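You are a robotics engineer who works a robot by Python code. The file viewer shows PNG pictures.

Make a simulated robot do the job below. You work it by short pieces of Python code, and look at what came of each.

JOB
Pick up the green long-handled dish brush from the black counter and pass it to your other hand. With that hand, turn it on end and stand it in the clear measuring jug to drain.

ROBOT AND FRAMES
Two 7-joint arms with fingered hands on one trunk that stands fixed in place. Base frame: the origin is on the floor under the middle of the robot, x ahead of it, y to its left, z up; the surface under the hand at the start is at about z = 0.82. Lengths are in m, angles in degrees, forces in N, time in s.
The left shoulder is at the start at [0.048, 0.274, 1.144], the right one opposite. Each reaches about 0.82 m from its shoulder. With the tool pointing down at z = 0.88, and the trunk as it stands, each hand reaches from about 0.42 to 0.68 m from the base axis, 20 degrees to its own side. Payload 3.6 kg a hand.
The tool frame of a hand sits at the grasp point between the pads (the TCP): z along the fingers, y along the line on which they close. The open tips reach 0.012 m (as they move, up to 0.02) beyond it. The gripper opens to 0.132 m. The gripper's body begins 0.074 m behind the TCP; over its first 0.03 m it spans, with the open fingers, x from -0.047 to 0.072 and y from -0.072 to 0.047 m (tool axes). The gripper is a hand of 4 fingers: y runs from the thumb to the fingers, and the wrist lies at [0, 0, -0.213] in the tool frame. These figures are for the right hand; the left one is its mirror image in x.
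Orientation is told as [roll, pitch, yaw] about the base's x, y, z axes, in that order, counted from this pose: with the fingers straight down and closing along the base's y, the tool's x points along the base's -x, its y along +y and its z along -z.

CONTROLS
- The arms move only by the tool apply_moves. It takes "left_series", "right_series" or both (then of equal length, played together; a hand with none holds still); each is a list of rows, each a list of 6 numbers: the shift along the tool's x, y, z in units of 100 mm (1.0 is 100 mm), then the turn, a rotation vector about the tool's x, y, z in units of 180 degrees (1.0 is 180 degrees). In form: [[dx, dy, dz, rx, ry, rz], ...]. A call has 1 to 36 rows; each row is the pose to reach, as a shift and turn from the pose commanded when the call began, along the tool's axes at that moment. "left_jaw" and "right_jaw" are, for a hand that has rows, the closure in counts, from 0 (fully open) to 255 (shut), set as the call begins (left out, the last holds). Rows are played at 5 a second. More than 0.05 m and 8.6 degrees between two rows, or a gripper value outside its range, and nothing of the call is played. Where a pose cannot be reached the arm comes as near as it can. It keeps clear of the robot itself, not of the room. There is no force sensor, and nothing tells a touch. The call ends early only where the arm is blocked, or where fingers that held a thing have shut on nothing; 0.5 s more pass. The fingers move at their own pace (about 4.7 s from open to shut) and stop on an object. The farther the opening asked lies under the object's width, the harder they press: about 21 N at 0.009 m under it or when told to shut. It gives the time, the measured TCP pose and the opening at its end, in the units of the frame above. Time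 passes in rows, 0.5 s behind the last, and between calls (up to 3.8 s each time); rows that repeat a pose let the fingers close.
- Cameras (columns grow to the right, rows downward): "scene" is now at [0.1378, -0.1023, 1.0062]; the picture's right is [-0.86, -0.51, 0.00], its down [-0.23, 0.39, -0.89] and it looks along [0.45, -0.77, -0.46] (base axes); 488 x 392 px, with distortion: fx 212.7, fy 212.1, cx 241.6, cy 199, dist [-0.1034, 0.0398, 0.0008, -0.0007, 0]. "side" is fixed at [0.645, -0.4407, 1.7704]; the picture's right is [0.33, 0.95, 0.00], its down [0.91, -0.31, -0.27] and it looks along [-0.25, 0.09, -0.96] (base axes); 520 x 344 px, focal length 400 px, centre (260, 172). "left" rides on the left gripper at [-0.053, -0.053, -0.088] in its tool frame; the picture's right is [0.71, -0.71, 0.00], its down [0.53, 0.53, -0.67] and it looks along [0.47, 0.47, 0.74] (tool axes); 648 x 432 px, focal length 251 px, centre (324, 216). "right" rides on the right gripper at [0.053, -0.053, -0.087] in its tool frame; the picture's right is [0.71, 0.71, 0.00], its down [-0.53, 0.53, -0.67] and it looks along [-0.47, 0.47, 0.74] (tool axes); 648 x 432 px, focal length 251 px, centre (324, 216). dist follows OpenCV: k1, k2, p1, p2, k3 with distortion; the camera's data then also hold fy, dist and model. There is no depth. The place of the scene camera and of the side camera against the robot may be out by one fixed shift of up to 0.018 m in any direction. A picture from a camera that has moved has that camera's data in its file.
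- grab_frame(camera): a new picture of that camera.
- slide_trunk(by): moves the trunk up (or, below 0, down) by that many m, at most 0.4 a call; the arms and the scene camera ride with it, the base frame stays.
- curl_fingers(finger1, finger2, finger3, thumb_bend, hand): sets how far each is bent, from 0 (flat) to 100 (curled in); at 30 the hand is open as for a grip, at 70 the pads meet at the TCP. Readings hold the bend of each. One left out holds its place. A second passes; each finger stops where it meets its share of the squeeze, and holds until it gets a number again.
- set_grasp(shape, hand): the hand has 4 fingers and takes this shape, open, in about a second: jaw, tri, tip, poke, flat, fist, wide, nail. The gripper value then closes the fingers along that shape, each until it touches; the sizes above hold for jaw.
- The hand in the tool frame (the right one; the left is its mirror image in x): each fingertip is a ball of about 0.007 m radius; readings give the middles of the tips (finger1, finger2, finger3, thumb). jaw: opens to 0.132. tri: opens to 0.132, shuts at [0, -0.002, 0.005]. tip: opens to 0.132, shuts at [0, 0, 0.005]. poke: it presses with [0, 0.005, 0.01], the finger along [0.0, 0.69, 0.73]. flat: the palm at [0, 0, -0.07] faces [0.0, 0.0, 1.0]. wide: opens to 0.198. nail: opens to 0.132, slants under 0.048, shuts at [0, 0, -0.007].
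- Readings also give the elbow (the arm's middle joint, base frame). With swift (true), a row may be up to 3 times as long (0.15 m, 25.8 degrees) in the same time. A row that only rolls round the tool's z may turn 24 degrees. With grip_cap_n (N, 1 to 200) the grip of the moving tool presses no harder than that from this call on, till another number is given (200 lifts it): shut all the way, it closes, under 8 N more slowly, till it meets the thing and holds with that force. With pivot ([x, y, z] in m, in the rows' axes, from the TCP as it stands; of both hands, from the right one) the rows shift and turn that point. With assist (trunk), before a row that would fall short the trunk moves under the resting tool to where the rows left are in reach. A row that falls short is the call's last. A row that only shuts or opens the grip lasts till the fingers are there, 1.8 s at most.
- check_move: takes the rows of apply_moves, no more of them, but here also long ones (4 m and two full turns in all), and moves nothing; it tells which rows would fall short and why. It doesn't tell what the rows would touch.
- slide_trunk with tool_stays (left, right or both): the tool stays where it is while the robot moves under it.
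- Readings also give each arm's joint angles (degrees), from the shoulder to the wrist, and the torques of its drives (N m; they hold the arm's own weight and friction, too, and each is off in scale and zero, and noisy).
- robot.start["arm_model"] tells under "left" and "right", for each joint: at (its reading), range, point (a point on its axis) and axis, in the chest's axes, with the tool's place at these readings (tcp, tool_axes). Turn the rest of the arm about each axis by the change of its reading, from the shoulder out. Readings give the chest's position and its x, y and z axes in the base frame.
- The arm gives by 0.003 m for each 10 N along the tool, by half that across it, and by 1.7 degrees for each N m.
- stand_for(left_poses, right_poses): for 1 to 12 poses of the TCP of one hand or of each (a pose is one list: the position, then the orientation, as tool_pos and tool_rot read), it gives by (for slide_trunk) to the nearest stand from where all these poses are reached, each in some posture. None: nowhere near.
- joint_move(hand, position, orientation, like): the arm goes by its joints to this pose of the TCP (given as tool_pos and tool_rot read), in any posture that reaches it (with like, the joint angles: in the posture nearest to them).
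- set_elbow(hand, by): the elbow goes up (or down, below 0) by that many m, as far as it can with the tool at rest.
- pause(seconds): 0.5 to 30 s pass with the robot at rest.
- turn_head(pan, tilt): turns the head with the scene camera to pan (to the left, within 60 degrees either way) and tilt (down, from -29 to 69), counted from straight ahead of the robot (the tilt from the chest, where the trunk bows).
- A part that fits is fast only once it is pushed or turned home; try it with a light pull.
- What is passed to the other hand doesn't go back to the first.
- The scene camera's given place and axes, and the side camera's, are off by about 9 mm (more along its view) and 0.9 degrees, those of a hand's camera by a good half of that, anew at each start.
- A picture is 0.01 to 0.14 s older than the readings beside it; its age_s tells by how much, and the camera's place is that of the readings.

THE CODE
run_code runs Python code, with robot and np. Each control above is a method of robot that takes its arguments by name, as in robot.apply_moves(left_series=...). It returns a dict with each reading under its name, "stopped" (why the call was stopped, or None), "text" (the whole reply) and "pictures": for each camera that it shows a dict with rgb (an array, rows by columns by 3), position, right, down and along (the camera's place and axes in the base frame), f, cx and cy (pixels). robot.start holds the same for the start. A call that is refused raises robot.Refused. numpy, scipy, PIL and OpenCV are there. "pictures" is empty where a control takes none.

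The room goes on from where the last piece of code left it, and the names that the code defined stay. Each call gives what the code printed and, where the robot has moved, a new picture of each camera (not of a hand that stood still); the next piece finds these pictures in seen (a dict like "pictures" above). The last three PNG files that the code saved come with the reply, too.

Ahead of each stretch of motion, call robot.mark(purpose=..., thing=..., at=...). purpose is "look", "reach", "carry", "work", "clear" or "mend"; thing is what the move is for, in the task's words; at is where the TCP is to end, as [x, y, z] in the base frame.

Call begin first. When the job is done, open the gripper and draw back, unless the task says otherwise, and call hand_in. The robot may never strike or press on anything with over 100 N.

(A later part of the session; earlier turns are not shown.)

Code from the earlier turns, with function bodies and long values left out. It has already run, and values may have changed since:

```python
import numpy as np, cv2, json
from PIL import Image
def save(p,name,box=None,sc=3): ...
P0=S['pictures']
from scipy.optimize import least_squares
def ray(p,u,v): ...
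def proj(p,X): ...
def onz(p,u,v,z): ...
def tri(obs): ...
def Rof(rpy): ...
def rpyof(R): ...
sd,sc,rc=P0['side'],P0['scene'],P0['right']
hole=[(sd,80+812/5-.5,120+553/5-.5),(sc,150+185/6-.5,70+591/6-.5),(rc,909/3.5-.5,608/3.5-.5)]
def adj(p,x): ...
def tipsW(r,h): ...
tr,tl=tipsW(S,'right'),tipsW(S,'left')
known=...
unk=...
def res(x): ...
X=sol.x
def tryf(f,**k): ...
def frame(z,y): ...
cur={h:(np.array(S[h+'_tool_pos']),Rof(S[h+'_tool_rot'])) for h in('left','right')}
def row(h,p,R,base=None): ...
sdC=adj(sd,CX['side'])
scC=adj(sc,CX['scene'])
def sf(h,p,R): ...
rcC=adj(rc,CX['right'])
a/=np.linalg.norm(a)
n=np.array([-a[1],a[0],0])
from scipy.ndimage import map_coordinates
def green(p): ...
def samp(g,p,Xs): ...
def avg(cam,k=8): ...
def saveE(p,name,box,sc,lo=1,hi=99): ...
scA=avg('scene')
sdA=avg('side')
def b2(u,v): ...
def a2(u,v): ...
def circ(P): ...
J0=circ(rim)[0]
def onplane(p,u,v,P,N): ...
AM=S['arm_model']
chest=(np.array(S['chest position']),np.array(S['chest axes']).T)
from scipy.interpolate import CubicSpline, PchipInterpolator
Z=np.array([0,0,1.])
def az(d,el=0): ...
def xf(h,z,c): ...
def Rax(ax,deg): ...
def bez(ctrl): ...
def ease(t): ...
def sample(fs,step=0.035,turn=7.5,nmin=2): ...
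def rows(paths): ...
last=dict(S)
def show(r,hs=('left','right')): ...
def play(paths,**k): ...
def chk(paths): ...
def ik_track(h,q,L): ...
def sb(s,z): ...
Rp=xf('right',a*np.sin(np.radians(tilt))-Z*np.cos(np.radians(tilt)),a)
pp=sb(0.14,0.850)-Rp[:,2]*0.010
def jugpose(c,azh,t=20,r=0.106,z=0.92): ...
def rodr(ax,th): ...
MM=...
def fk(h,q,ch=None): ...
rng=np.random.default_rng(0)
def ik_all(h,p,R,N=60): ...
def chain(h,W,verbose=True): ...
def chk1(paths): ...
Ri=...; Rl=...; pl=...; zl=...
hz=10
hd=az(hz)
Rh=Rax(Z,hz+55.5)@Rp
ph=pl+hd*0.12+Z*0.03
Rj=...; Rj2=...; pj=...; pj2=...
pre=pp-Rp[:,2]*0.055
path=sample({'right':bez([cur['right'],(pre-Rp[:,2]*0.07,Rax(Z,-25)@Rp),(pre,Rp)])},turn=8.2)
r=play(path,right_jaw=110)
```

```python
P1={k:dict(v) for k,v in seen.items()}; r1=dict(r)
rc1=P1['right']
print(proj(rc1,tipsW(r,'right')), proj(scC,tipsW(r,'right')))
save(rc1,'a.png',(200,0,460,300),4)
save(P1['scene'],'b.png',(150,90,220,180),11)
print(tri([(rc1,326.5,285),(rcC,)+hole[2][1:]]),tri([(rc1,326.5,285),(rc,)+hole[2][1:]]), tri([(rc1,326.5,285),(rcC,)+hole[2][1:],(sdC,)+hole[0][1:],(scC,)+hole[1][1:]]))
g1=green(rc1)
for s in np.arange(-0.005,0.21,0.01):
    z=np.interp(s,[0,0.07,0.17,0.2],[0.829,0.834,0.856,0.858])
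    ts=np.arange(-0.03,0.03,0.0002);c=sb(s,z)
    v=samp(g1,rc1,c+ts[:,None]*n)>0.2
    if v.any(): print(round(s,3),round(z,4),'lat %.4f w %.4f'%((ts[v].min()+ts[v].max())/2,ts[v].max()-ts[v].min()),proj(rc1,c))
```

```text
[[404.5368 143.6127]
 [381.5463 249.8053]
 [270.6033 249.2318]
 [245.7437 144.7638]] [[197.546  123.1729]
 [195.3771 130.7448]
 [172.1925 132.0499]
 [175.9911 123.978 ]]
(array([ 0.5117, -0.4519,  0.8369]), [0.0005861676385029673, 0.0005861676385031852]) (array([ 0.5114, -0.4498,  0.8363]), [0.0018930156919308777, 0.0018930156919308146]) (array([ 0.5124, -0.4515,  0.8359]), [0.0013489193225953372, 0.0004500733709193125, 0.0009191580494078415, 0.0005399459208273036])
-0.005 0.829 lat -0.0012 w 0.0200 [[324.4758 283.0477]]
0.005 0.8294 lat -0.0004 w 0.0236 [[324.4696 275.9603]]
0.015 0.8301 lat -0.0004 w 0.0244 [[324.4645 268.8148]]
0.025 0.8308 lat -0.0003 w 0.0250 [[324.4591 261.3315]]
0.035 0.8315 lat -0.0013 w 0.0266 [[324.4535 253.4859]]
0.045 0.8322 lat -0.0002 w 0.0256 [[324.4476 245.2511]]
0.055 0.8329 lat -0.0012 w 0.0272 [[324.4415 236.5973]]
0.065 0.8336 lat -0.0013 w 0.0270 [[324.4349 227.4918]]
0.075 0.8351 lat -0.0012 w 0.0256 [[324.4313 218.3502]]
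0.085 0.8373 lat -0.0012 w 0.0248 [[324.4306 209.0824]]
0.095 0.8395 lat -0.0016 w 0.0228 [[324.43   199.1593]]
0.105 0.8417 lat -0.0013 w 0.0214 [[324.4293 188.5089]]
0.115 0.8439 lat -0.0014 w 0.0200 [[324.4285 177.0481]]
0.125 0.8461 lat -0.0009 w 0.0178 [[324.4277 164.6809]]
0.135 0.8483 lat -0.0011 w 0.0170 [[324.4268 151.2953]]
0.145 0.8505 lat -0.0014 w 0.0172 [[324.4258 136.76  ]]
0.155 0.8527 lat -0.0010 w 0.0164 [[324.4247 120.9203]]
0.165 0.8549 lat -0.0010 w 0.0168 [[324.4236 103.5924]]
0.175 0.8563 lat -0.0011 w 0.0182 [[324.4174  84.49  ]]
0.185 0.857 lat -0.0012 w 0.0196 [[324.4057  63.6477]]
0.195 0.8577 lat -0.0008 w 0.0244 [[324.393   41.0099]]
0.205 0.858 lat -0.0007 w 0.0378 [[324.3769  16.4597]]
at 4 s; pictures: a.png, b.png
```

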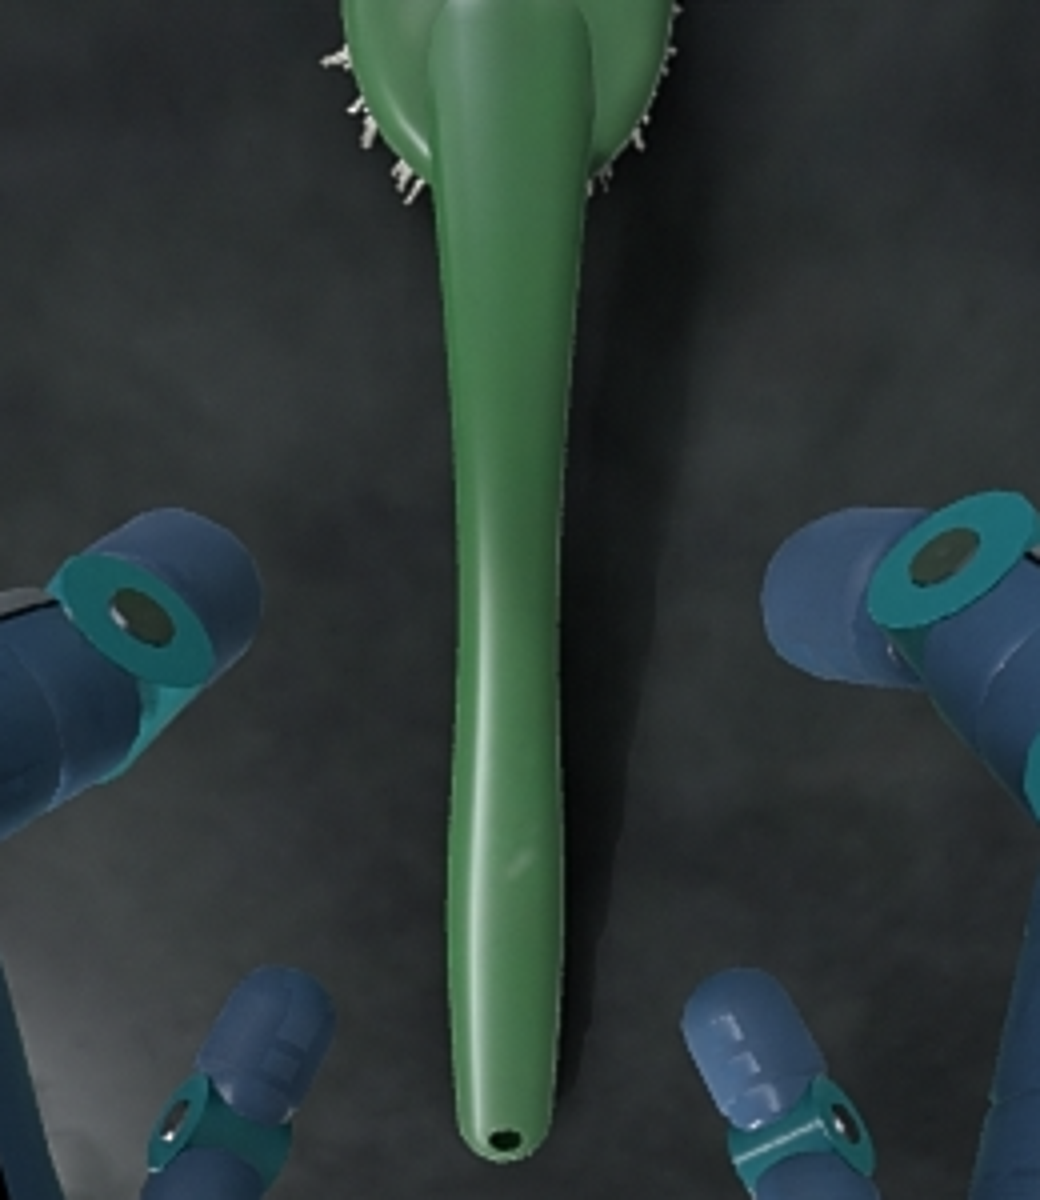

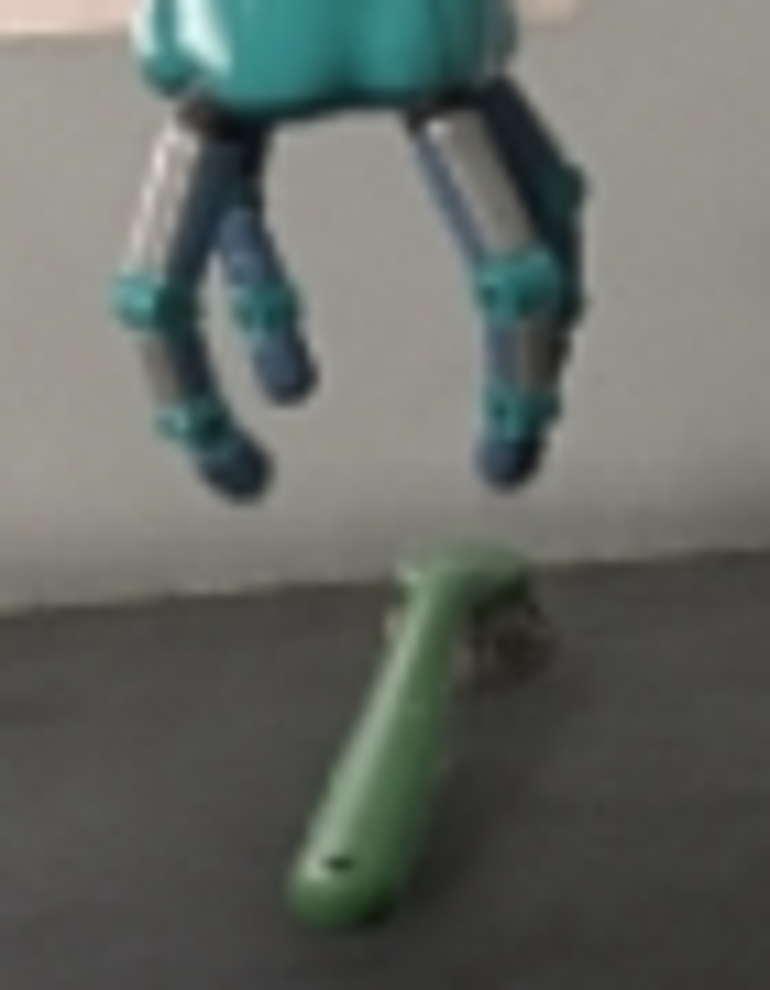

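```python
tilt=10.5
Rp=xf('right',a*np.sin(np.radians(tilt))-Z*np.cos(np.radians(tilt)),a)
pp=sb(0.142,0.849)-Rp[:,2]*0.005
path=sample({'right':bez([cur['right'],(pp,Rp)])},step=0.018)
c=chk1(path);print(c)
if c.startswith('every'):
    robot.mark(purpose='reach',thing='green dish brush',at=[float(v) for v in pp])
    r=play(path,right_jaw=150)
    r=play({'right':[cur['right']]},right_jaw=255)
```

```text
every row is in reach
right rows 5 err [-0.0018  0.0009  0.0025] 0.33
stopped None clock 5.5 chest [0.0098, -0.0002, 1.1162]
right
  ('tool_pos', [0.591, -0.5666, 0.8564])
  ('tool_rot', [-7.6, 7.7, 78.9])
  ('grip_width', 0.0542)
  ('bend', [54.0, 54.0, 54.0, 53.0])
  ('fingertips', [[0.0336, -0.0009, 0.005], [-0.0004, 0.0337, 0.0049], [-0.0328, 0.0, 0.0049], [0.0, -0.0339, 0.005]])
  ('joint angles', [65.6, 57.3, -54.7, 40.9, -107.3, 80.3, 6.6])
  ('joint torques', [13.57, 7.46, 4.51, 1.05, -0.22, -0.15, 0.05])
  ('elbow', [0.2807, -0.4811, 1.0877])
right rows 1 err [-0.0017  0.0014  0.0025] 0.33
stopped None clock 8.3 chest [0.0098, -0.0003, 1.1162]
right
  ('tool_pos', [0.5911, -0.5661, 0.8564])
  ('tool_rot', [-7.6, 7.7, 78.9])
  ('grip_width', 0.0)
  ('bend', [69.0, 69.0, 69.0, 70.0])
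  ('fingertips', [[0.0065, -0.0001, 0.0066], [0.0004, 0.007, 0.007], [-0.006, 0.0001, 0.007], [0.0001, -0.0074, 0.0057]])
  ('joint angles', [65.6, 57.3, -54.7, 41.0, -107.3, 80.3, 6.8])
  ('joint torques', [13.74, 7.3, 4.6, 0.69, -0.17, -0.16, 0.02])
  ('elbow', [0.2807, -0.4811, 1.0877])
at 8 s; pictures: scene, right, side
```

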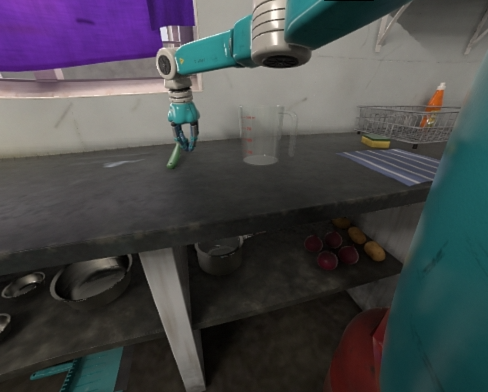

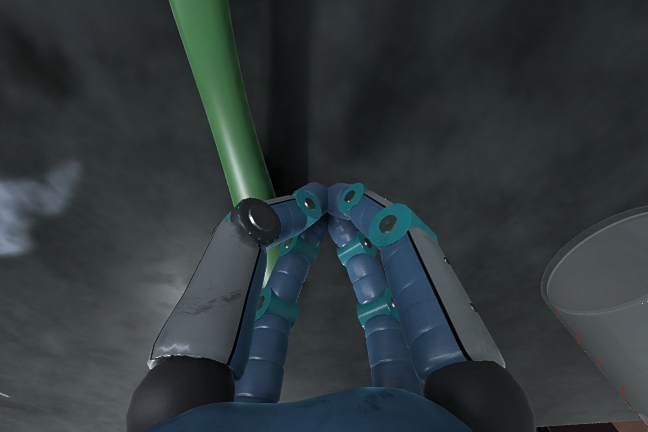

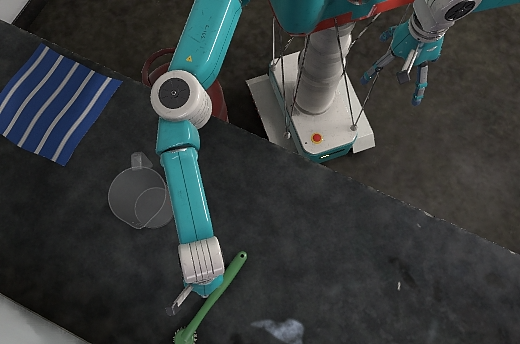

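```python
P2={k:dict(v) for k,v in seen.items()}; r2=dict(r)
print(r['text'])
sd2=avg('side',3);sc2=avg('scene',6);rc2=avg('right',2)
save(sd2,'a.png',(150,230,270,344),8)
save(sc2,'b.png',(150,105,220,180),12)
save(rc2,'c.png',(130,0,480,330),3)
```

```text
clock: 8.3
left_tool_pos: [0.3491, -0.063, 1.0743]
left_tool_rot: [0.0, 0.1, 0.1]
left_grip_width: 0.1319
left_shape: jaw
left_bend: [30.0, 30.0, 30.0, 30.0]
left_fingertips: [[-0.0728, 0.0003, 0.0046], [0.0, 0.0729, 0.0048], [0.0731, 0.0001, 0.0048], [-0.0005, -0.0735, 0.0056]]
left_joint angles: [112.9, 20.0, -68.4, 87.3, -69.7, 95.0, 3.2]
left_joint torques: [14.29, 5.31, 5.21, 0.26, -0.06, 0.02, 0.07]
left_elbow: [0.3337, 0.2236, 1.2523]
right_tool_pos: [0.5911, -0.5661, 0.8564]
right_tool_rot: [-7.6, 7.7, 78.9]
right_grip_width: 0.0
right_shape: jaw
right_bend: [69.0, 69.0, 69.0, 70.0]
right_fingertips: [[0.0065, -0.0001, 0.0066], [0.0004, 0.007, 0.007], [-0.006, 0.0001, 0.007], [0.0001, -0.0074, 0.0057]]
right_joint angles: [65.6, 57.3, -54.7, 41.0, -107.3, 80.3, 6.8]
right_joint torques: [13.74, 7.3, 4.6, 0.69, -0.17, -0.16, 0.02]
right_elbow: [0.2807, -0.4811, 1.0877]
right joints allow a turn about the tool's z of: [170.0, -180.0]
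trunk travel left (down, up): [-0.394, 0.281]
chest position: [0.0098, -0.0003, 1.1162]
chest axes: [[0.9991, 0.0, -0.0415], [0.0, 1.0, 0.0001], [0.0415, -0.0001, 0.9991]]
head pan, tilt: [-59.4, 27.2]
at 8 s; pictures: a.png, b.png, c.png
```

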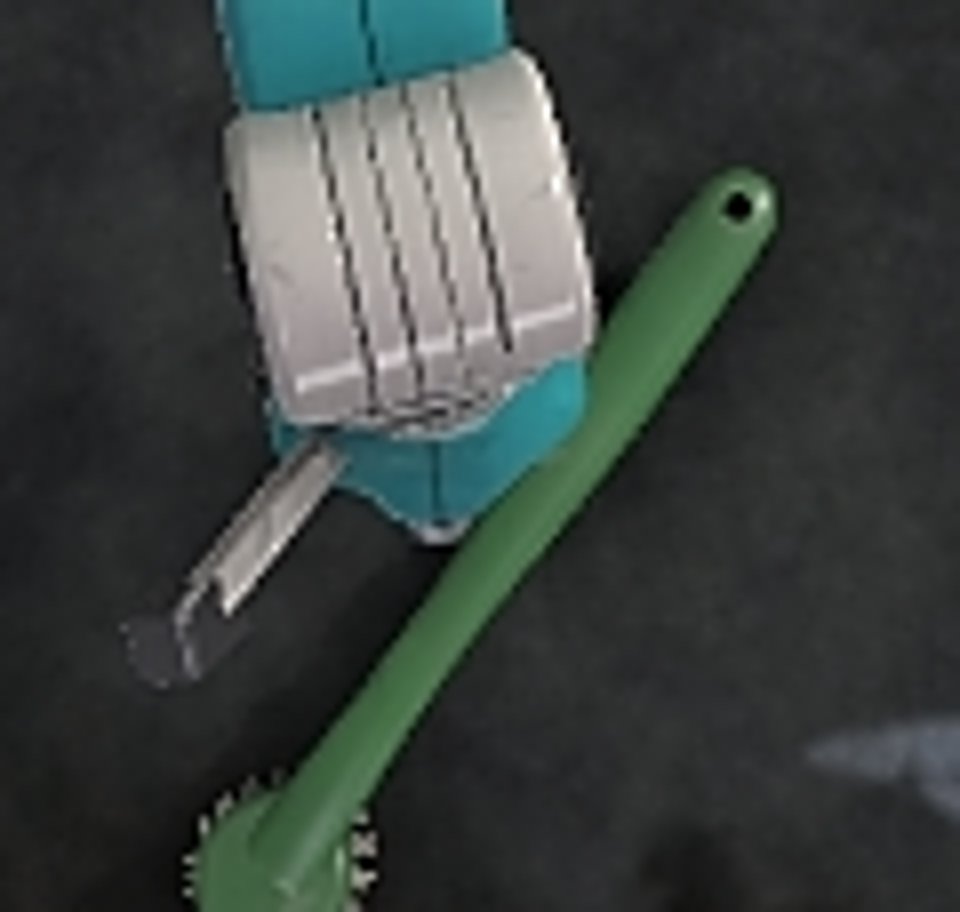

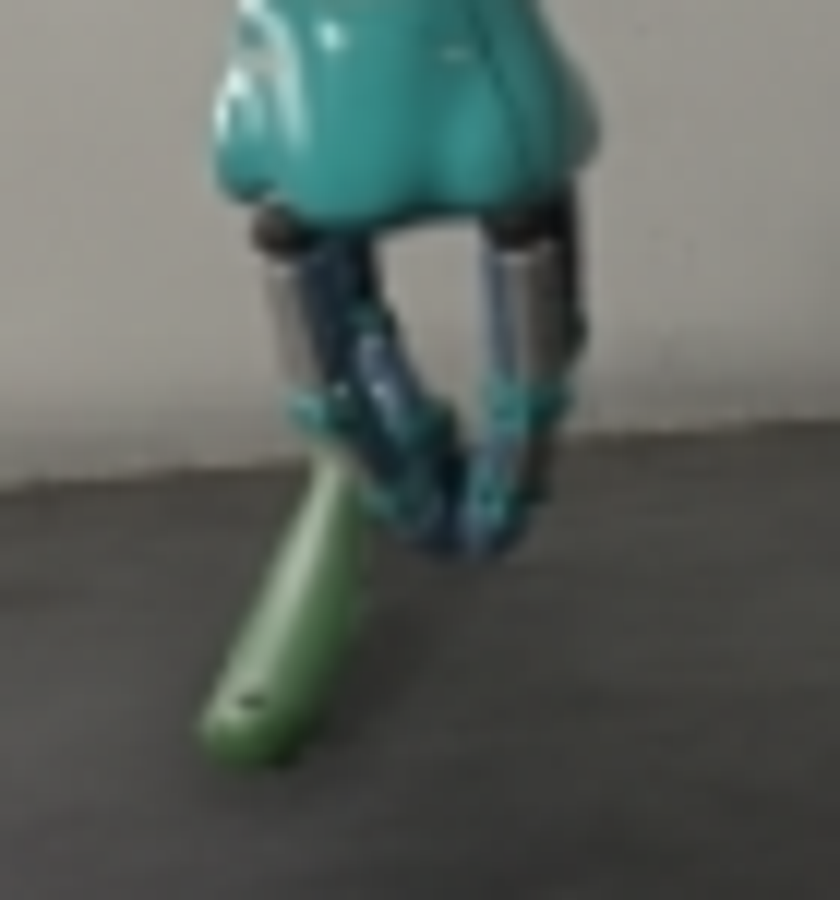

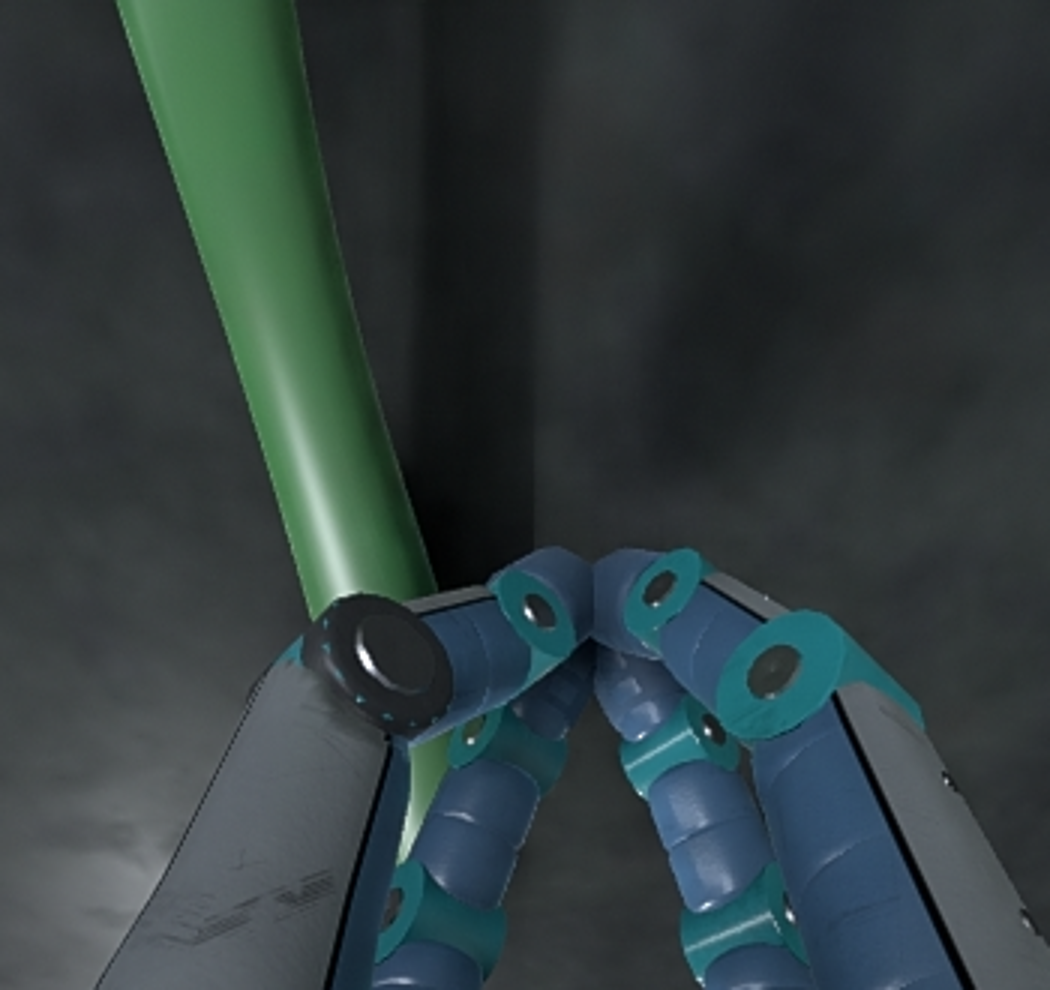

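```python
# hand camera correction in the camera's own axes
def adjl(p,x):
    B=np.stack([p['right'],p['down'],p['along']],1)
    return adj(p,np.r_[B@x[:3],B@x[3:6]])
def contour_pts(p,thr,keep):
    g=cv2.resize(green(p).astype(np.float32),None,fx=4,fy=4,interpolation=cv2.INTER_LINEAR)
    cs,_=cv2.findContours((g>thr).astype(np.uint8),cv2.RETR_EXTERNAL,cv2.CHAIN_APPROX_NONE)
    pts=np.concatenate([c[:,0] for c in cs]).astype(float);pts=(pts+.5)/4-.5
    return pts[[keep(*q) for q in pts]]
save(rc,'a.png',(40,110,280,200),6)
saveE(scA,'b.png',(168,130,208,180),20)
save(sdA,'c.png',(165,220,255,328),9)
```

```text
at 8 s; pictures: a.png, b.png, c.png
```

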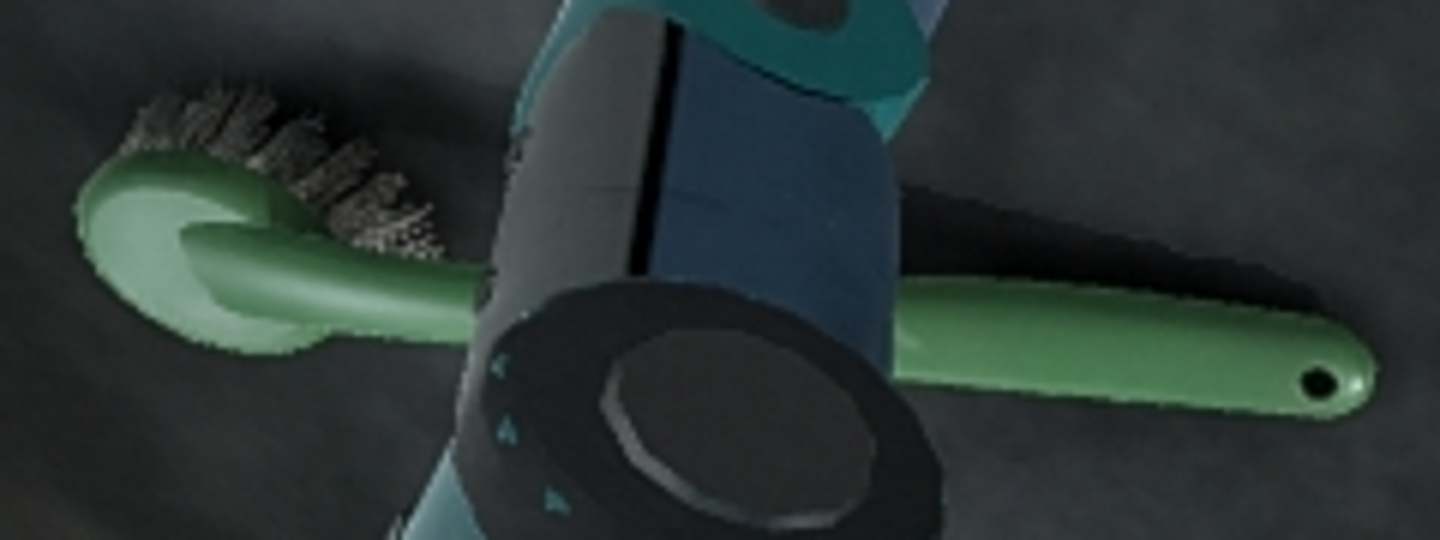

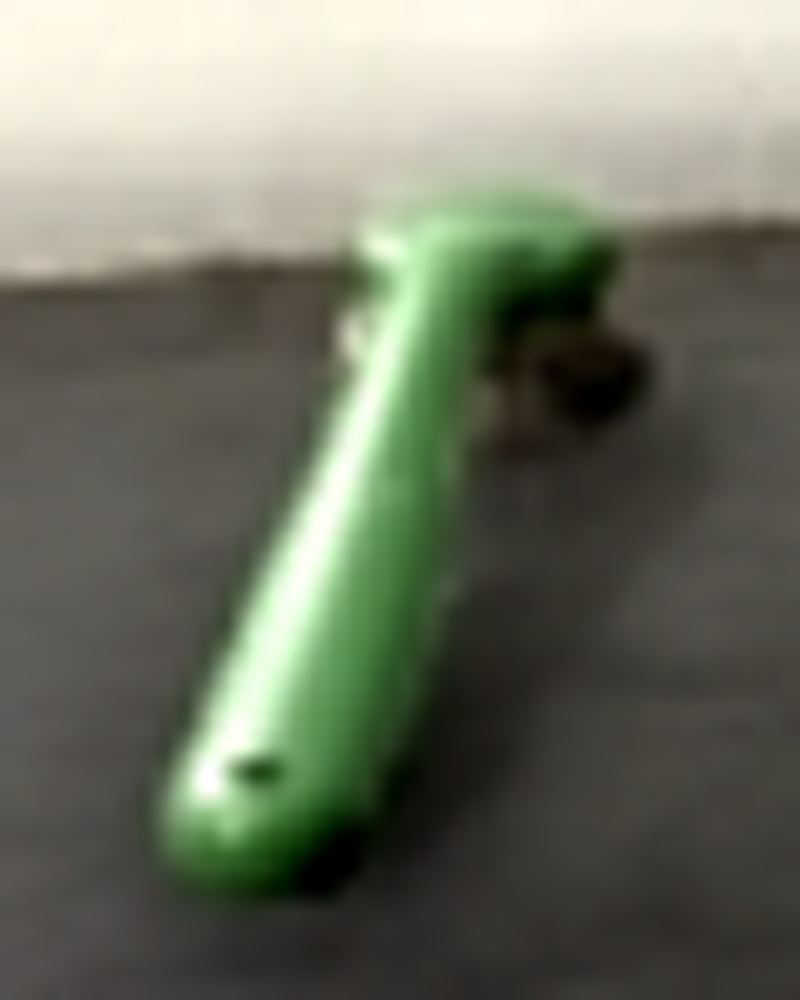

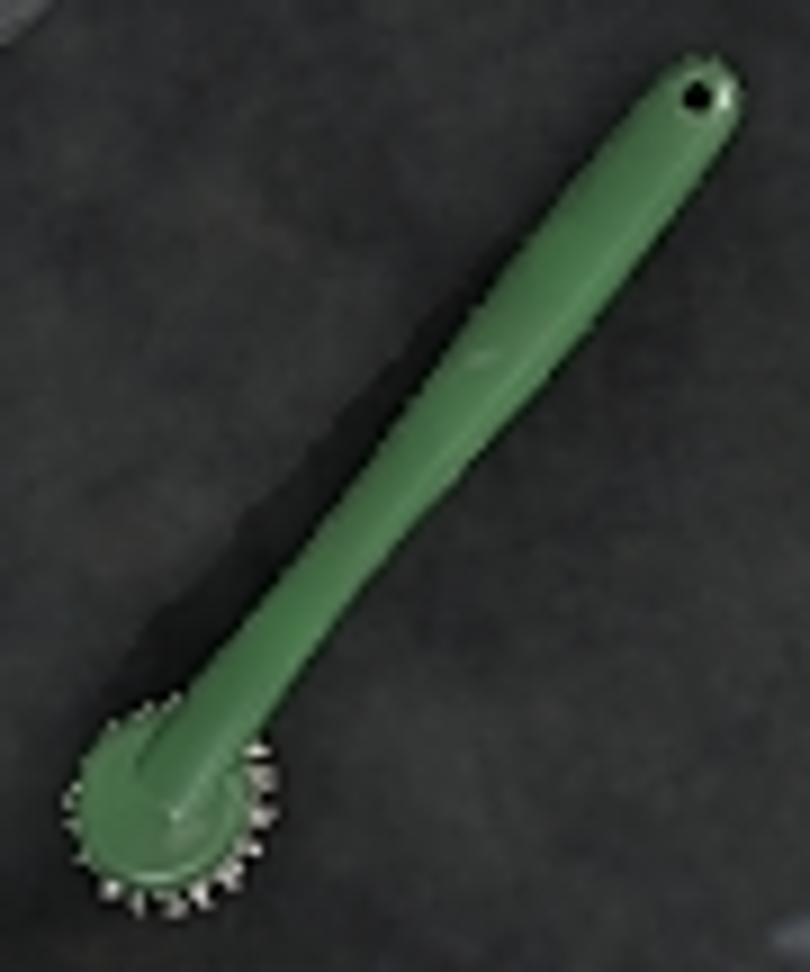

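```python
SK=np.array([0,0.03,0.06,0.09,0.12,0.15,0.185])
def cl(pose,zk,s):
    A=az(pose[2]);return np.r_[pose[:2],0]+np.outer(s,A)+np.outer(CubicSpline(SK,zk,bc_type='natural')(s),Z)
def gd(p):
    im=p['rgb'].astype(float);return im[...,1]-(im[...,0]+im[...,2])/2
def edges(p,pc,pose,zk,ss,half=0.025,rel=True):
    g=green(p);out=[]
    for s in ss:
        c=cl(pose,zk,np.array([s,s+0.002]));uv=proj(pc,c);t=uv[1]-uv[0];t/=np.linalg.norm(t);nn=np.array([-t[1],t[0]])
        L=half*pc['f']/((c[0]-pc['position'])@pc['along'])
        ts=np.arange(-L,L,0.1);Q=uv[0]+ts[:,None]*nn
        v=map_coordinates(g,[Q[:,1],Q[:,0]],order=1)>0.17
        if v.any(): out.append((Q[v][0],Q[v][-1]))
    return out
h2=onz(sdC,150+739/8-.5,230+205/8-.5,0.836);h2b=onz(sdC,150+290/8-.5,230+850/8-.5,0.858)
pose0=np.array([0.512,-0.4518,-55.56]);pose2=np.array([h2[0],h2[1],np.degrees(np.arctan2(*(h2b-h2)[1::-1]))]);print(pose2)
zk=0.829+SK*0.15
E=[('right',rc,0,edges(rc,rcC,pose0,zk,list(np.arange(0.005,0.076,0.01))+[0.17,0.175,0.18])),
('side',sd,0,edges(sdA,sdC,pose0,zk,np.arange(0.01,0.18,0.01))),
('scene',sc,0,edges(scA,scC,pose0,zk,np.arange(0.03,0.14,0.02))),
('right',rc1,0,edges(rc1,rc1,pose0,zk,np.arange(0.01,0.185,0.01))),
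('side',sd2,1,edges(sd2,sdC,pose2,zk,list(np.arange(0.01,0.05,0.01))+list(np.arange(0.14,0.18,0.01)))),
('scene',sc2,1,edges(sc2,scC,pose2,zk,np.arange(0.03,0.10,0.02),half=0.018)),
('right',rc2,1,edges(rc2,rc2,pose2,zk,np.arange(0.105,0.18,0.008),half=0.017))]
vis=[]
for c,p,k,ed in E:
    if c=='right':
        im=p['rgb'].copy()
        for e in ed:
            for q in e: cv2.circle(im,tuple(int(round(v)) for v in q),1,(255,0,0),-1)
        vis.append(im[:300,30:430])
save(np.hstack(vis),'a.png',None,1.4)
t1=tipsW(r1,'right');t2=tipsW(r2,'right')
known2=[(c,P0[c],Xw,uv,0.7) for c,Xw,uv in known]+[
('right',rc,tr[0],(488,93),3),('right',rc,tr[1],(412,274),2),('right',rc,tr[2],(241,274),2),('right',rc,tr[3],(171,93),3),
('right',rc1,t1[0],(409,149),2),('right',rc1,t1[1],(383,254),2),('right',rc1,t1[2],(271,254),2),('right',rc1,t1[3],(247,146),2),
('right',rc2,t2[0],(342,196),2.5),('right',rc2,t2[3],(314,196),2.5),
('scene',sc,t1[0],(150+537/11-.5,90+372/11-.5),2),('scene',sc,t1[1],(150+507/11-.5,90+463/11-.5),.5),('scene',sc,t1[2],(150+243/11-.5,90+472/11-.5),.5),('scene',sc,t1[3],(150+290/11-.5,90+378/11-.5),.5),
('scene',sc2,t2.mean(0),(150+465/12-.5,105+522/12-.5),.7)]
holeobs=[('side',sd,0,(165+697/9-.5,220+97/9-.5)),('scene',sc,0,(168+256/20-.5,130+768/20-.5)),('right',rc,0,(40+1319/6-.5,110+383/6-.5)),('right',rc1,0,(200+505/4-.5,1139/4-.5)),('side',sd2,1,(150+739/8-.5,230+205/8-.5)),('scene',sc2,1,(150+250/12-.5,105+701/12-.5))]
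def cam(c,p,x=None):
    x=CXv if x is None else x
    return adj(p,x[0:6]) if c=='side' else adj(p,x[6:12]) if c=='scene' else adjl(p,x[12:18])
ss=np.linspace(-0.01,0.2,211)
def res2(x):
    poses=[x[18:21],x[21:24]];zk=x[24:31];wk=x[31:38];ratio=x[38];r=[]
    for c,p,Xw,uv,sg in known2: r+=list((proj(cam(c,p,x),Xw)[0]-uv)/sg)
    for c,p,k,uv in holeobs: r+=list((proj(cam(c,p,x),np.r_[poses[k][:2],x[39]])[0]-uv)/0.7)
    for c,u,v in unk['jb']: r+=list((proj(cam(c,P0[c],x),x[40:43])[0]-(u,v))/0.7)
    for c,u,v in unk['jt']: r+=list((proj(cam(c,P0[c],x),np.r_[x[40:42],x[43]])[0]-(u,v))/1)
    w=CubicSpline(SK,wk,bc_type='natural')(ss)
    for c,p,k,ed in E:
        C=cam(c,p,x);L=cl(poses[k],zk,ss);N=az(poses[k][2]+90);U=az(poses[k][2]+180,82)
        d=L-C['position'];dn,du=d@N,d@U
        m=np.stack([du,-dn],1);m/=np.linalg.norm(m,axis=1)[:,None]
        den=np.sqrt(m[:,0]**2+(ratio*m[:,1])**2)
        off=(np.outer(m[:,0]/den,N)+np.outer(ratio**2*m[:,1]/den,U))*w[:,None]
        A,B=proj(C,L+off),proj(C,L-off);M=(A+B)/2
        for e0,e1 in ed:
            i=np.argmin(np.linalg.norm(M-(e0+e1)/2,axis=1));i=min(max(i,1),209)
            t=M[i+1]-M[i-1];t/=np.linalg.norm(t);nn=np.array([-t[1],t[0]])
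            r.append(((e0+e1)/2-M[i])@nn/(1.0 if c!='right' else 1.5))
            if c=='right': r.append((abs((e1-e0)@nn)-x[44]-abs((A[i]-B[i])@nn))/1.5)
    for i,(a_,b_) in enumerate(((.01,.01),(.01,.01),(.003,.006))):
        r+=list(x[6*i:6*i+3]/a_)+list(x[6*i+3:6*i+6]/b_)
    r+=list(np.diff(np.diff(zk)/np.diff(SK))/0.06)+[(ratio-0.75)/0.1,x[44]/0.7]
    return np.array(r)
x0=np.r_[X[:12],np.zeros(6),pose0,pose2,zk,[.011,.0125,.0135,.012,.0095,.0083,.0098],0.75,0.836,0.39,-0.631,0.823,0.964,0]
sol=least_squares(res2,x0,loss='soft_l1',x_scale='jac');x=sol.x;CXv=x[:18].copy()
sg=np.sqrt(np.diag(np.linalg.pinv(sol.jac.T@sol.jac)))
print(CXv.reshape(3,6));print('poses',x[18:24]);print('z',x[24:31],sg[24:31]);print('w',2*x[31:38],'ratio',x[38],'hole',x[39],'jug',x[40:44],x[44]);print(np.sqrt(np.mean(sol.fun**2)))
XB=x.copy()
```

```text
[  0.5674  -0.4698 -53.6032]
[[-0.0043 -0.0044 -0.0019 -0.0056  0.0024 -0.0021]
 [ 0.0066 -0.0115 -0.009   0.0135 -0.0167 -0.0055]
 [-0.0002 -0.0018  0.0013  0.0023 -0.0088  0.0017]]
poses [  0.5149  -0.4514 -56.0184   0.568   -0.4697 -53.5211]
z [0.8244 0.8279 0.8318 0.8369 0.8431 0.8493 0.8571] [0.0033 0.0022 0.002  0.002  0.002  0.0021 0.0028]
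w [0.0251 0.0265 0.0268 0.0241 0.0187 0.0171 0.0181] ratio 0.8142573151647533 hole 0.8336648384912809 jug [ 0.3925 -0.6321  0.8226  0.9641] 0.5445967680876272
2.456340425511205
at 8 s; pictures: a.png
```

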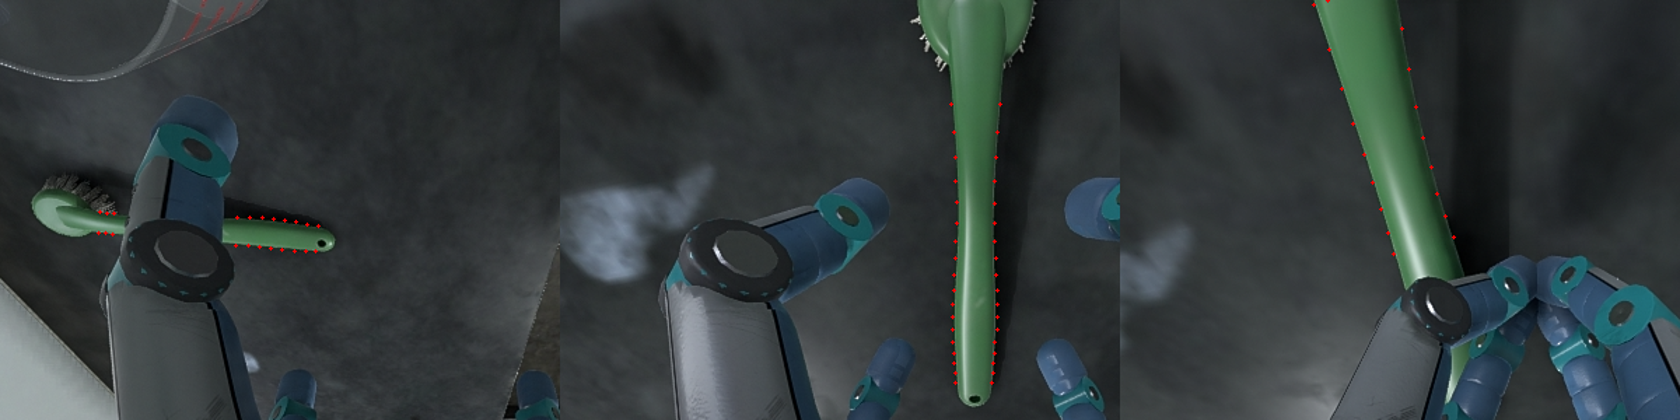

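```python
from scipy.ndimage import gaussian_filter1d
def refine(p,ed,win=3.5):
    Y=p['rgb'].astype(float)@np.array([.3,.59,.11]);out=[]
    for e0,e1 in ed:
        u=(e1-e0)/np.linalg.norm(e1-e0);t=np.array([-u[1],u[0]]);o=[]
        for e,sgn in((e0,-1),(e1,1)):
            ts=np.arange(-win,win*0.6,0.1)
            v=np.mean([map_coordinates(Y,(e+k*t+sgn*ts[:,None]*u).T[::-1],order=1,mode='nearest') for k in(-1.5,-.5,.5,1.5)],0)
            d=gaussian_filter1d(v,4,order=1,mode='nearest');o.append(e+sgn*ts[np.argmin(d)]*u)
        out.append(tuple(o))
    return out
E0=E
E=[(c,p,k,refine(p,ed if p is not rc2 else ed[:-1],3.5 if c=='right' else 2)) for c,p,k,ed in E0 if c!='scene']
sol=least_squares(res2,XB,loss='soft_l1',x_scale='jac');x=sol.x;CXv=x[:18].copy()
sg=np.sqrt(np.diag(np.linalg.pinv(sol.jac.T@sol.jac)))
print(CXv.reshape(3,6));print('poses',x[18:24]);print('z',x[24:31],sg[24:31]);print('w',2*x[31:38],'ratio',x[38],'hole',x[39],'jug',x[40:44],x[44]);print(np.sqrt(np.mean(sol.fun**2)),sol.fun.round(1))
XB=x.copy()
def ortho(p,z,x0,x1,y0,y1,d=0.001):
    xs,ys=np.meshgrid(np.arange(x0,x1,d),np.arange(y0,y1,d));uv=proj(p,np.c_[xs.ravel(),ys.ravel(),np.full(xs.size,z)])
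    return map_coordinates(p['rgb'].astype(float).mean(2),[uv[:,1],uv[:,0]],order=1).reshape(xs.shape),uv.reshape(xs.shape+(2,))
A_,B_=cam('right',rc1),cam('right',rc2)
c0=onz(B_,35,210,0.82);print(c0)
for z in np.arange(0.808,0.832,0.002):
    ia,ua=ortho(A_,z,c0[0]-.08,c0[0]+.08,c0[1]-.08,c0[1]+.08);ib,ub=ortho(B_,z,c0[0]-.08,c0[0]+.08,c0[1]-.08,c0[1]+.08)
    m=(ub[...,0]>2)&(ua[...,0]>2)&((ua[...,0]<98)|(ua[...,1]<150))&(ub[...,0]<150)
    print(round(z,3),np.corrcoef(ia[m],ib[m])[0,1].round(4))
```

```text
[[-0.0048 -0.0044 -0.0012 -0.0061  0.0017 -0.0033]
 [ 0.0073 -0.0121 -0.009   0.0105 -0.0125 -0.0065]
 [-0.0005 -0.0019  0.0013 -0.     -0.0076 -0.0014]]
poses [  0.5145  -0.4516 -55.8819   0.5684  -0.4708 -53.7541]
z [0.8276 0.8315 0.8356 0.8405 0.846  0.8514 0.8577] [0.0031 0.0022 0.0021 0.0021 0.0021 0.0022 0.0029]
w [0.0238 0.025  0.025  0.0224 0.0181 0.0169 0.0185] ratio 0.8008896302102243 hole 0.8342536836082117 jug [ 0.3921 -0.6325  0.8233  0.9646] -0.07087896963160288
0.523595141202885 [-1.1  1.  -0.1  0.   0.6 -0.4 -0.8 -1.2  0.2  0.1  0.9  0.4 -0.5  0.9
 -0.2 -0.4  1.  -0.2  0.5 -0.  -2.5 -0.6 -0.6  0.3 -0.1 -0.1  0.2 -1.
  0.  -0.7  1.  -0.1  0.9 -0.5  0.5  1.4 -1.9  0.5  0.9  0.5 -0.4  0.
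 -0.6 -1.3  1.  -0.3  0.   0.7  0.6 -0.4  0.4 -0.  -0.6  0.9 -0.9 -0.7
 -0.1  0.7 -0.2  0.2 -0.2  0.2 -0.5 -0.2 -0.3  0.2  0.2 -0.1 -0.3 -0.
 -0.2 -0.1 -0.1 -0.1 -0.1  0.1  0.1 -0.   0.2 -0.   0.1  0.3  0.1  0.1
  0.2  0.1  0.3  1.1  0.4  0.6 -0.9 -2.1  0.2  0.1  0.1  0.1 -0.1 -0.
 -0.1 -0.1 -0.1 -0.1  0.1  0.   0.1  0.1  0.2  0.1  0.1  0.1  0.  -0.2
  0.1  0.   0.  -0.  -0.3 -0.   0.1 -0.  -0.1 -0.1 -0.1 -0.1 -0.1 -0.1
  0.1 -0.1 -0.2 -0.  -0.2 -0.   0.1  0.2 -0.3  0.1 -0.6  0.  -0.3 -0.
 -0.2 -0.1  0.1 -0.1 -0.1 -0.1 -0.  -0.  -0.1 -0.   0.  -0.1 -0.2  0.3
 -0.   0.2  0.2 -0.1  0.2 -0.2  0.1 -0.2 -0.  -0.2  0.1 -0.   0.1  0.4
  0.3 -0.5 -0.4 -0.1 -0.6  0.2 -0.3  0.7 -1.2 -0.9  1.  -1.2 -0.6 -0.2
 -0.6  0.4 -0.  -1.3 -0.2  0.2  0.4  0.4 -0.  -0.   0.5 -0.1]
[ 0.731  -0.4477  0.82  ]
0.808 0.8855
0.81 0.9045
0.812 0.918
0.814 0.9345
0.816 0.9491
0.818 0.964
0.82 0.9767
0.822 0.9861
0.824 0.9905
0.826 0.9897
0.828 0.9831
0.83 0.9717
at 8 s; pictures: none, as the robot has not moved
```

```python
ZK=XB[24:31].copy();WK=2*XB[31:38];poseB=XB[21:24].copy()
A=az(poseB[2]);N=az(poseB[2]+90)
def gp(s,lt,ph,deep=0.003):
    R=xf('right',az(poseB[2],lt-90),A)
    R=Rax(az(poseB[2],10.5),ph)@R
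    return cl(poseB,ZK,np.array([s]))[0]+R[:,2]*(deep-0.005),R
for s in(0.11,0.12,0.13):
    for lt,ph in((13,0),(13,10),(13,15),(13,20),(15,15),(15,20),(13,25),(15,25),(13,30)):
        p,R=gp(s,lt,ph);q=ik_track('right',last['right_joint angles'],[(p,R)])[-1]
        print(s,lt,ph,(R[:,2]@N).round(2),q[3].round(),chk1({'right':[(p-R[:,2]*0.035,R),(p,R)]})[:170])
```

```text
0.11 13 0 0.0 12.0 right hand would fall short: row 2 (row 2: the arm is stretched; short by 0.012 m and 0.0 degrees; the last pose is in reach with the trunk moved by -0.05 m; with assist 
0.11 13 10 0.17 30.0 every row is in reach
0.11 13 15 0.26 36.0 every row is in reach
0.11 13 20 0.34 41.0 every row is in reach
0.11 15 15 0.26 41.0 every row is in reach
0.11 15 20 0.34 45.0 every row is in reach
0.11 13 25 0.42 44.0 every row is in reach
0.11 15 25 0.42 48.0 every row is in reach
0.11 13 30 0.5 46.0 every row is in reach
0.12 13 0 0.0 11.0 right hand would fall short: row 1, 2 (row 1: the arm is stretched; short by 0.007 m and 0.0 degrees; the last pose is in reach with the trunk moved by -0.1 m; with assis
0.12 13 10 0.17 16.0 every row is in reach
0.12 13 15 0.26 28.0 every row is in reach
0.12 13 20 0.34 34.0 every row is in reach
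0.12 15 15 0.26 34.0 every row is in reach
0.12 15 20 0.34 39.0 every row is in reach
0.12 13 25 0.42 37.0 every row is in reach
0.12 15 25 0.42 42.0 every row is in reach
0.12 13 30 0.5 40.0 every row is in reach
0.13 13 0 0.0 11.0 right hand would fall short: row 1, 2 (row 1: the arm is stretched; short by 0.02 m and 1.0 degrees; the last pose is in reach with the trunk moved by -0.2 m; with assist
0.13 13 10 0.17 12.0 right hand would fall short: row 2 (row 2: the arm is stretched; short by 0.012 m and 0.0 degrees; the last pose is in reach with the trunk moved by -0.05 m; with assist 
0.13 13 15 0.26 13.0 every row is in reach
0.13 13 20 0.34 23.0 every row is in reach
0.13 15 15 0.26 24.0 every row is in reach
0.13 15 20 0.34 31.0 every row is in reach
0.13 13 25 0.42 29.0 every row is in reach
0.13 15 25 0.42 35.0 every row is in reach
0.13 13 30 0.5 32.0 every row is in reach
at 8 s; pictures: scene, side
```

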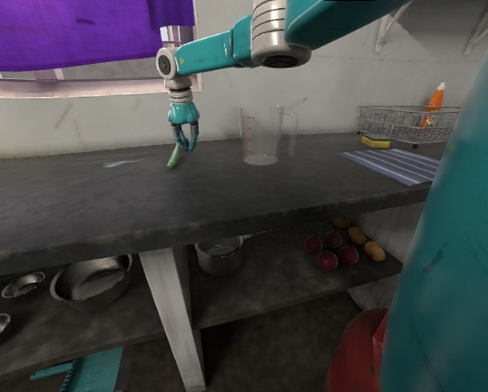

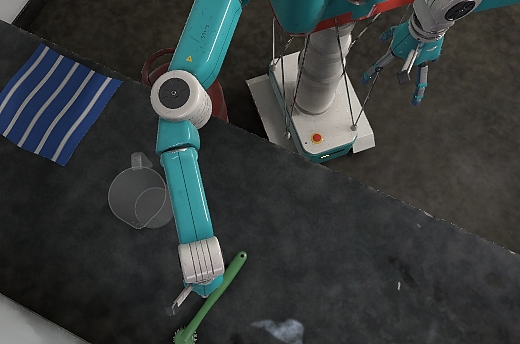

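```python
cur['right']=(cur['right'][0]+np.array([-0.0015,0.001,0.0023]),cur['right'][1])
pg,Rg=gp(0.122,13,16)
pre=pg-Rg[:,2]*0.025
path=sample({'right':bez([cur['right'],(cur['right'][0]+Z*0.04,cur['right'][1]),(pre-Rg[:,2]*0.025,Rg),(pre,Rg)])},step=0.02,nmin=8)
c=chk1(path);print(c)
if c.startswith('every'):
    robot.mark(purpose='mend',thing='green dish brush',at=[float(v) for v in pg])
    r=play(path,right_jaw=148)
```

```text
every row is in reach
right rows 8 err [-0.0002 -0.0004 -0.0003] 0.41
stopped None clock 10.2 chest [0.0099, -0.0003, 1.1162]
right
  ('tool_pos', [0.6309, -0.5693, 0.8713])
  ('tool_rot', [-20.3, -2.3, 82.8])
  ('grip_width', 0.0553)
  ('bend', [53.0, 53.0, 53.0, 53.0])
  ('fingertips', [[0.0349, 0.0002, 0.0046], [0.0004, 0.0338, 0.0049], [-0.0344, -0.0002, 0.0051], [-0.0003, -0.0343, 0.0056]])
  ('joint angles', [63.5, 58.2, -47.5, 37.7, -100.2, 69.0, -3.5])
  ('joint torques', [13.73, 8.21, 4.32, 1.51, -0.11, -0.37, 0.05])
  ('elbow', [0.2735, -0.4837, 1.0862])
at 10 s; pictures: scene, right, side
```

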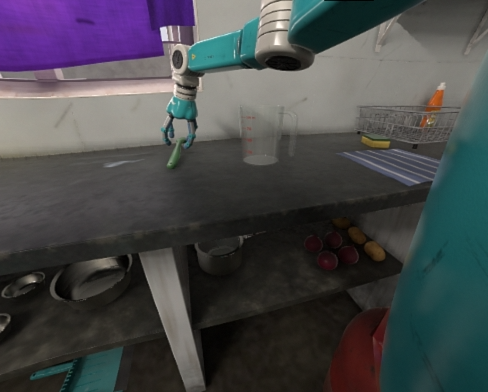

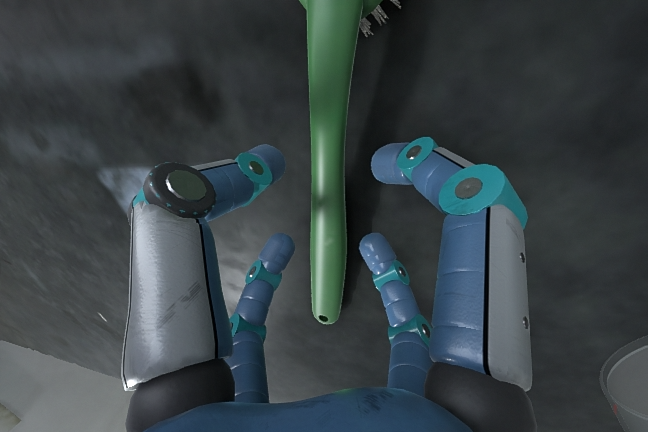

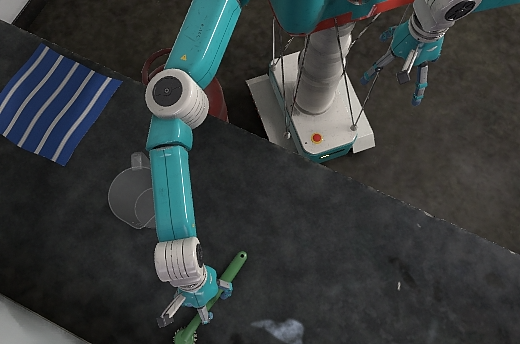

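```python
P3={k:dict(v) for k,v in seen.items()}; r3=dict(r);rc3=P3['right'];sc3=avg('scene',6)
E.append(('right',rc3,1,refine(rc3,edges(rc3,cam('right',rc3),poseB,ZK,np.arange(0.01,0.18,0.01),half=0.018))))
save(rc3,'a.png',(220,120,440,340),5)
def overlay(p,c,pts,name,box,sc_,enh=False):
    im=p['rgb'][box[1]:box[3],box[0]:box[2]].astype(float)
    if enh:
        l,h=np.percentile(im,[0.5,99.5]);im=np.clip((im-l)/(h-l),0,1)**0.8*255
    im=np.ascontiguousarray(cv2.resize(im.astype(np.uint8),None,fx=sc_,fy=sc_,interpolation=cv2.INTER_CUBIC))
    for P,col in pts:
        for uv in proj(c,P):
            if np.abs(uv).max()<5000: cv2.circle(im,(int((uv[0]-box[0]+.5)*sc_),int((uv[1]-box[1]+.5)*sc_)),3,col,-1)
    Image.fromarray(im).save(name)
overlay(sc3,cam('scene',sc3),[(tipsW(r,'right'),(255,0,0)),(cl(poseB,ZK,np.arange(0,0.19,0.02)),(255,255,0))],'b.png',(152,115,208,175),16,True)
holeobs.append(('right',rc3,1,(323.3,318.3)))
sol=least_squares(res2,XB,loss='soft_l1',x_scale='jac');x=sol.x
print(x[:18].reshape(3,6));print('poses',x[18:24]);print('z',x[24:31]);print('w',2*x[31:38],'ratio',x[38],'hole',x[39],'jug',x[40:44],x[44]);print(np.sqrt(np.mean(sol.fun**2)))
Rm=Rof(r['right_tool_rot']);Tm=np.array(r['right_tool_pos'])
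D=np.array([[1,-1,0],[1,1,0],[0,0,2**.5]])/2**.5
print('along, lateral, depth in tool',(cl(x[21:24],x[24:31],np.array([0.105,0.122,0.138]))-Tm)@Rm@D.T)
```

```text
[[-0.0032 -0.0044 -0.0025 -0.0055  0.0041 -0.0022]
 [ 0.0076 -0.0126 -0.0087  0.0112 -0.0126 -0.0063]
 [-0.0004 -0.0013  0.0005  0.0032 -0.0064 -0.0036]]
poses [  0.5142  -0.4518 -55.7384   0.5672  -0.4693 -53.4904]
z [0.8277 0.8313 0.8353 0.84   0.8453 0.8509 0.8574]
w [0.0244 0.0257 0.0257 0.0231 0.0187 0.0172 0.0189] ratio 0.7941576753197556 hole 0.8351161337856179 jug [ 0.392  -0.6319  0.8236  0.9646] -0.31501036052181347
0.5441646406305243
along, lateral, depth in tool [[-0.0193 -0.0008  0.0264]
 [-0.002  -0.0008  0.0271]
 [ 0.0142 -0.0009  0.0277]]
at 10 s; pictures: a.png, b.png
```

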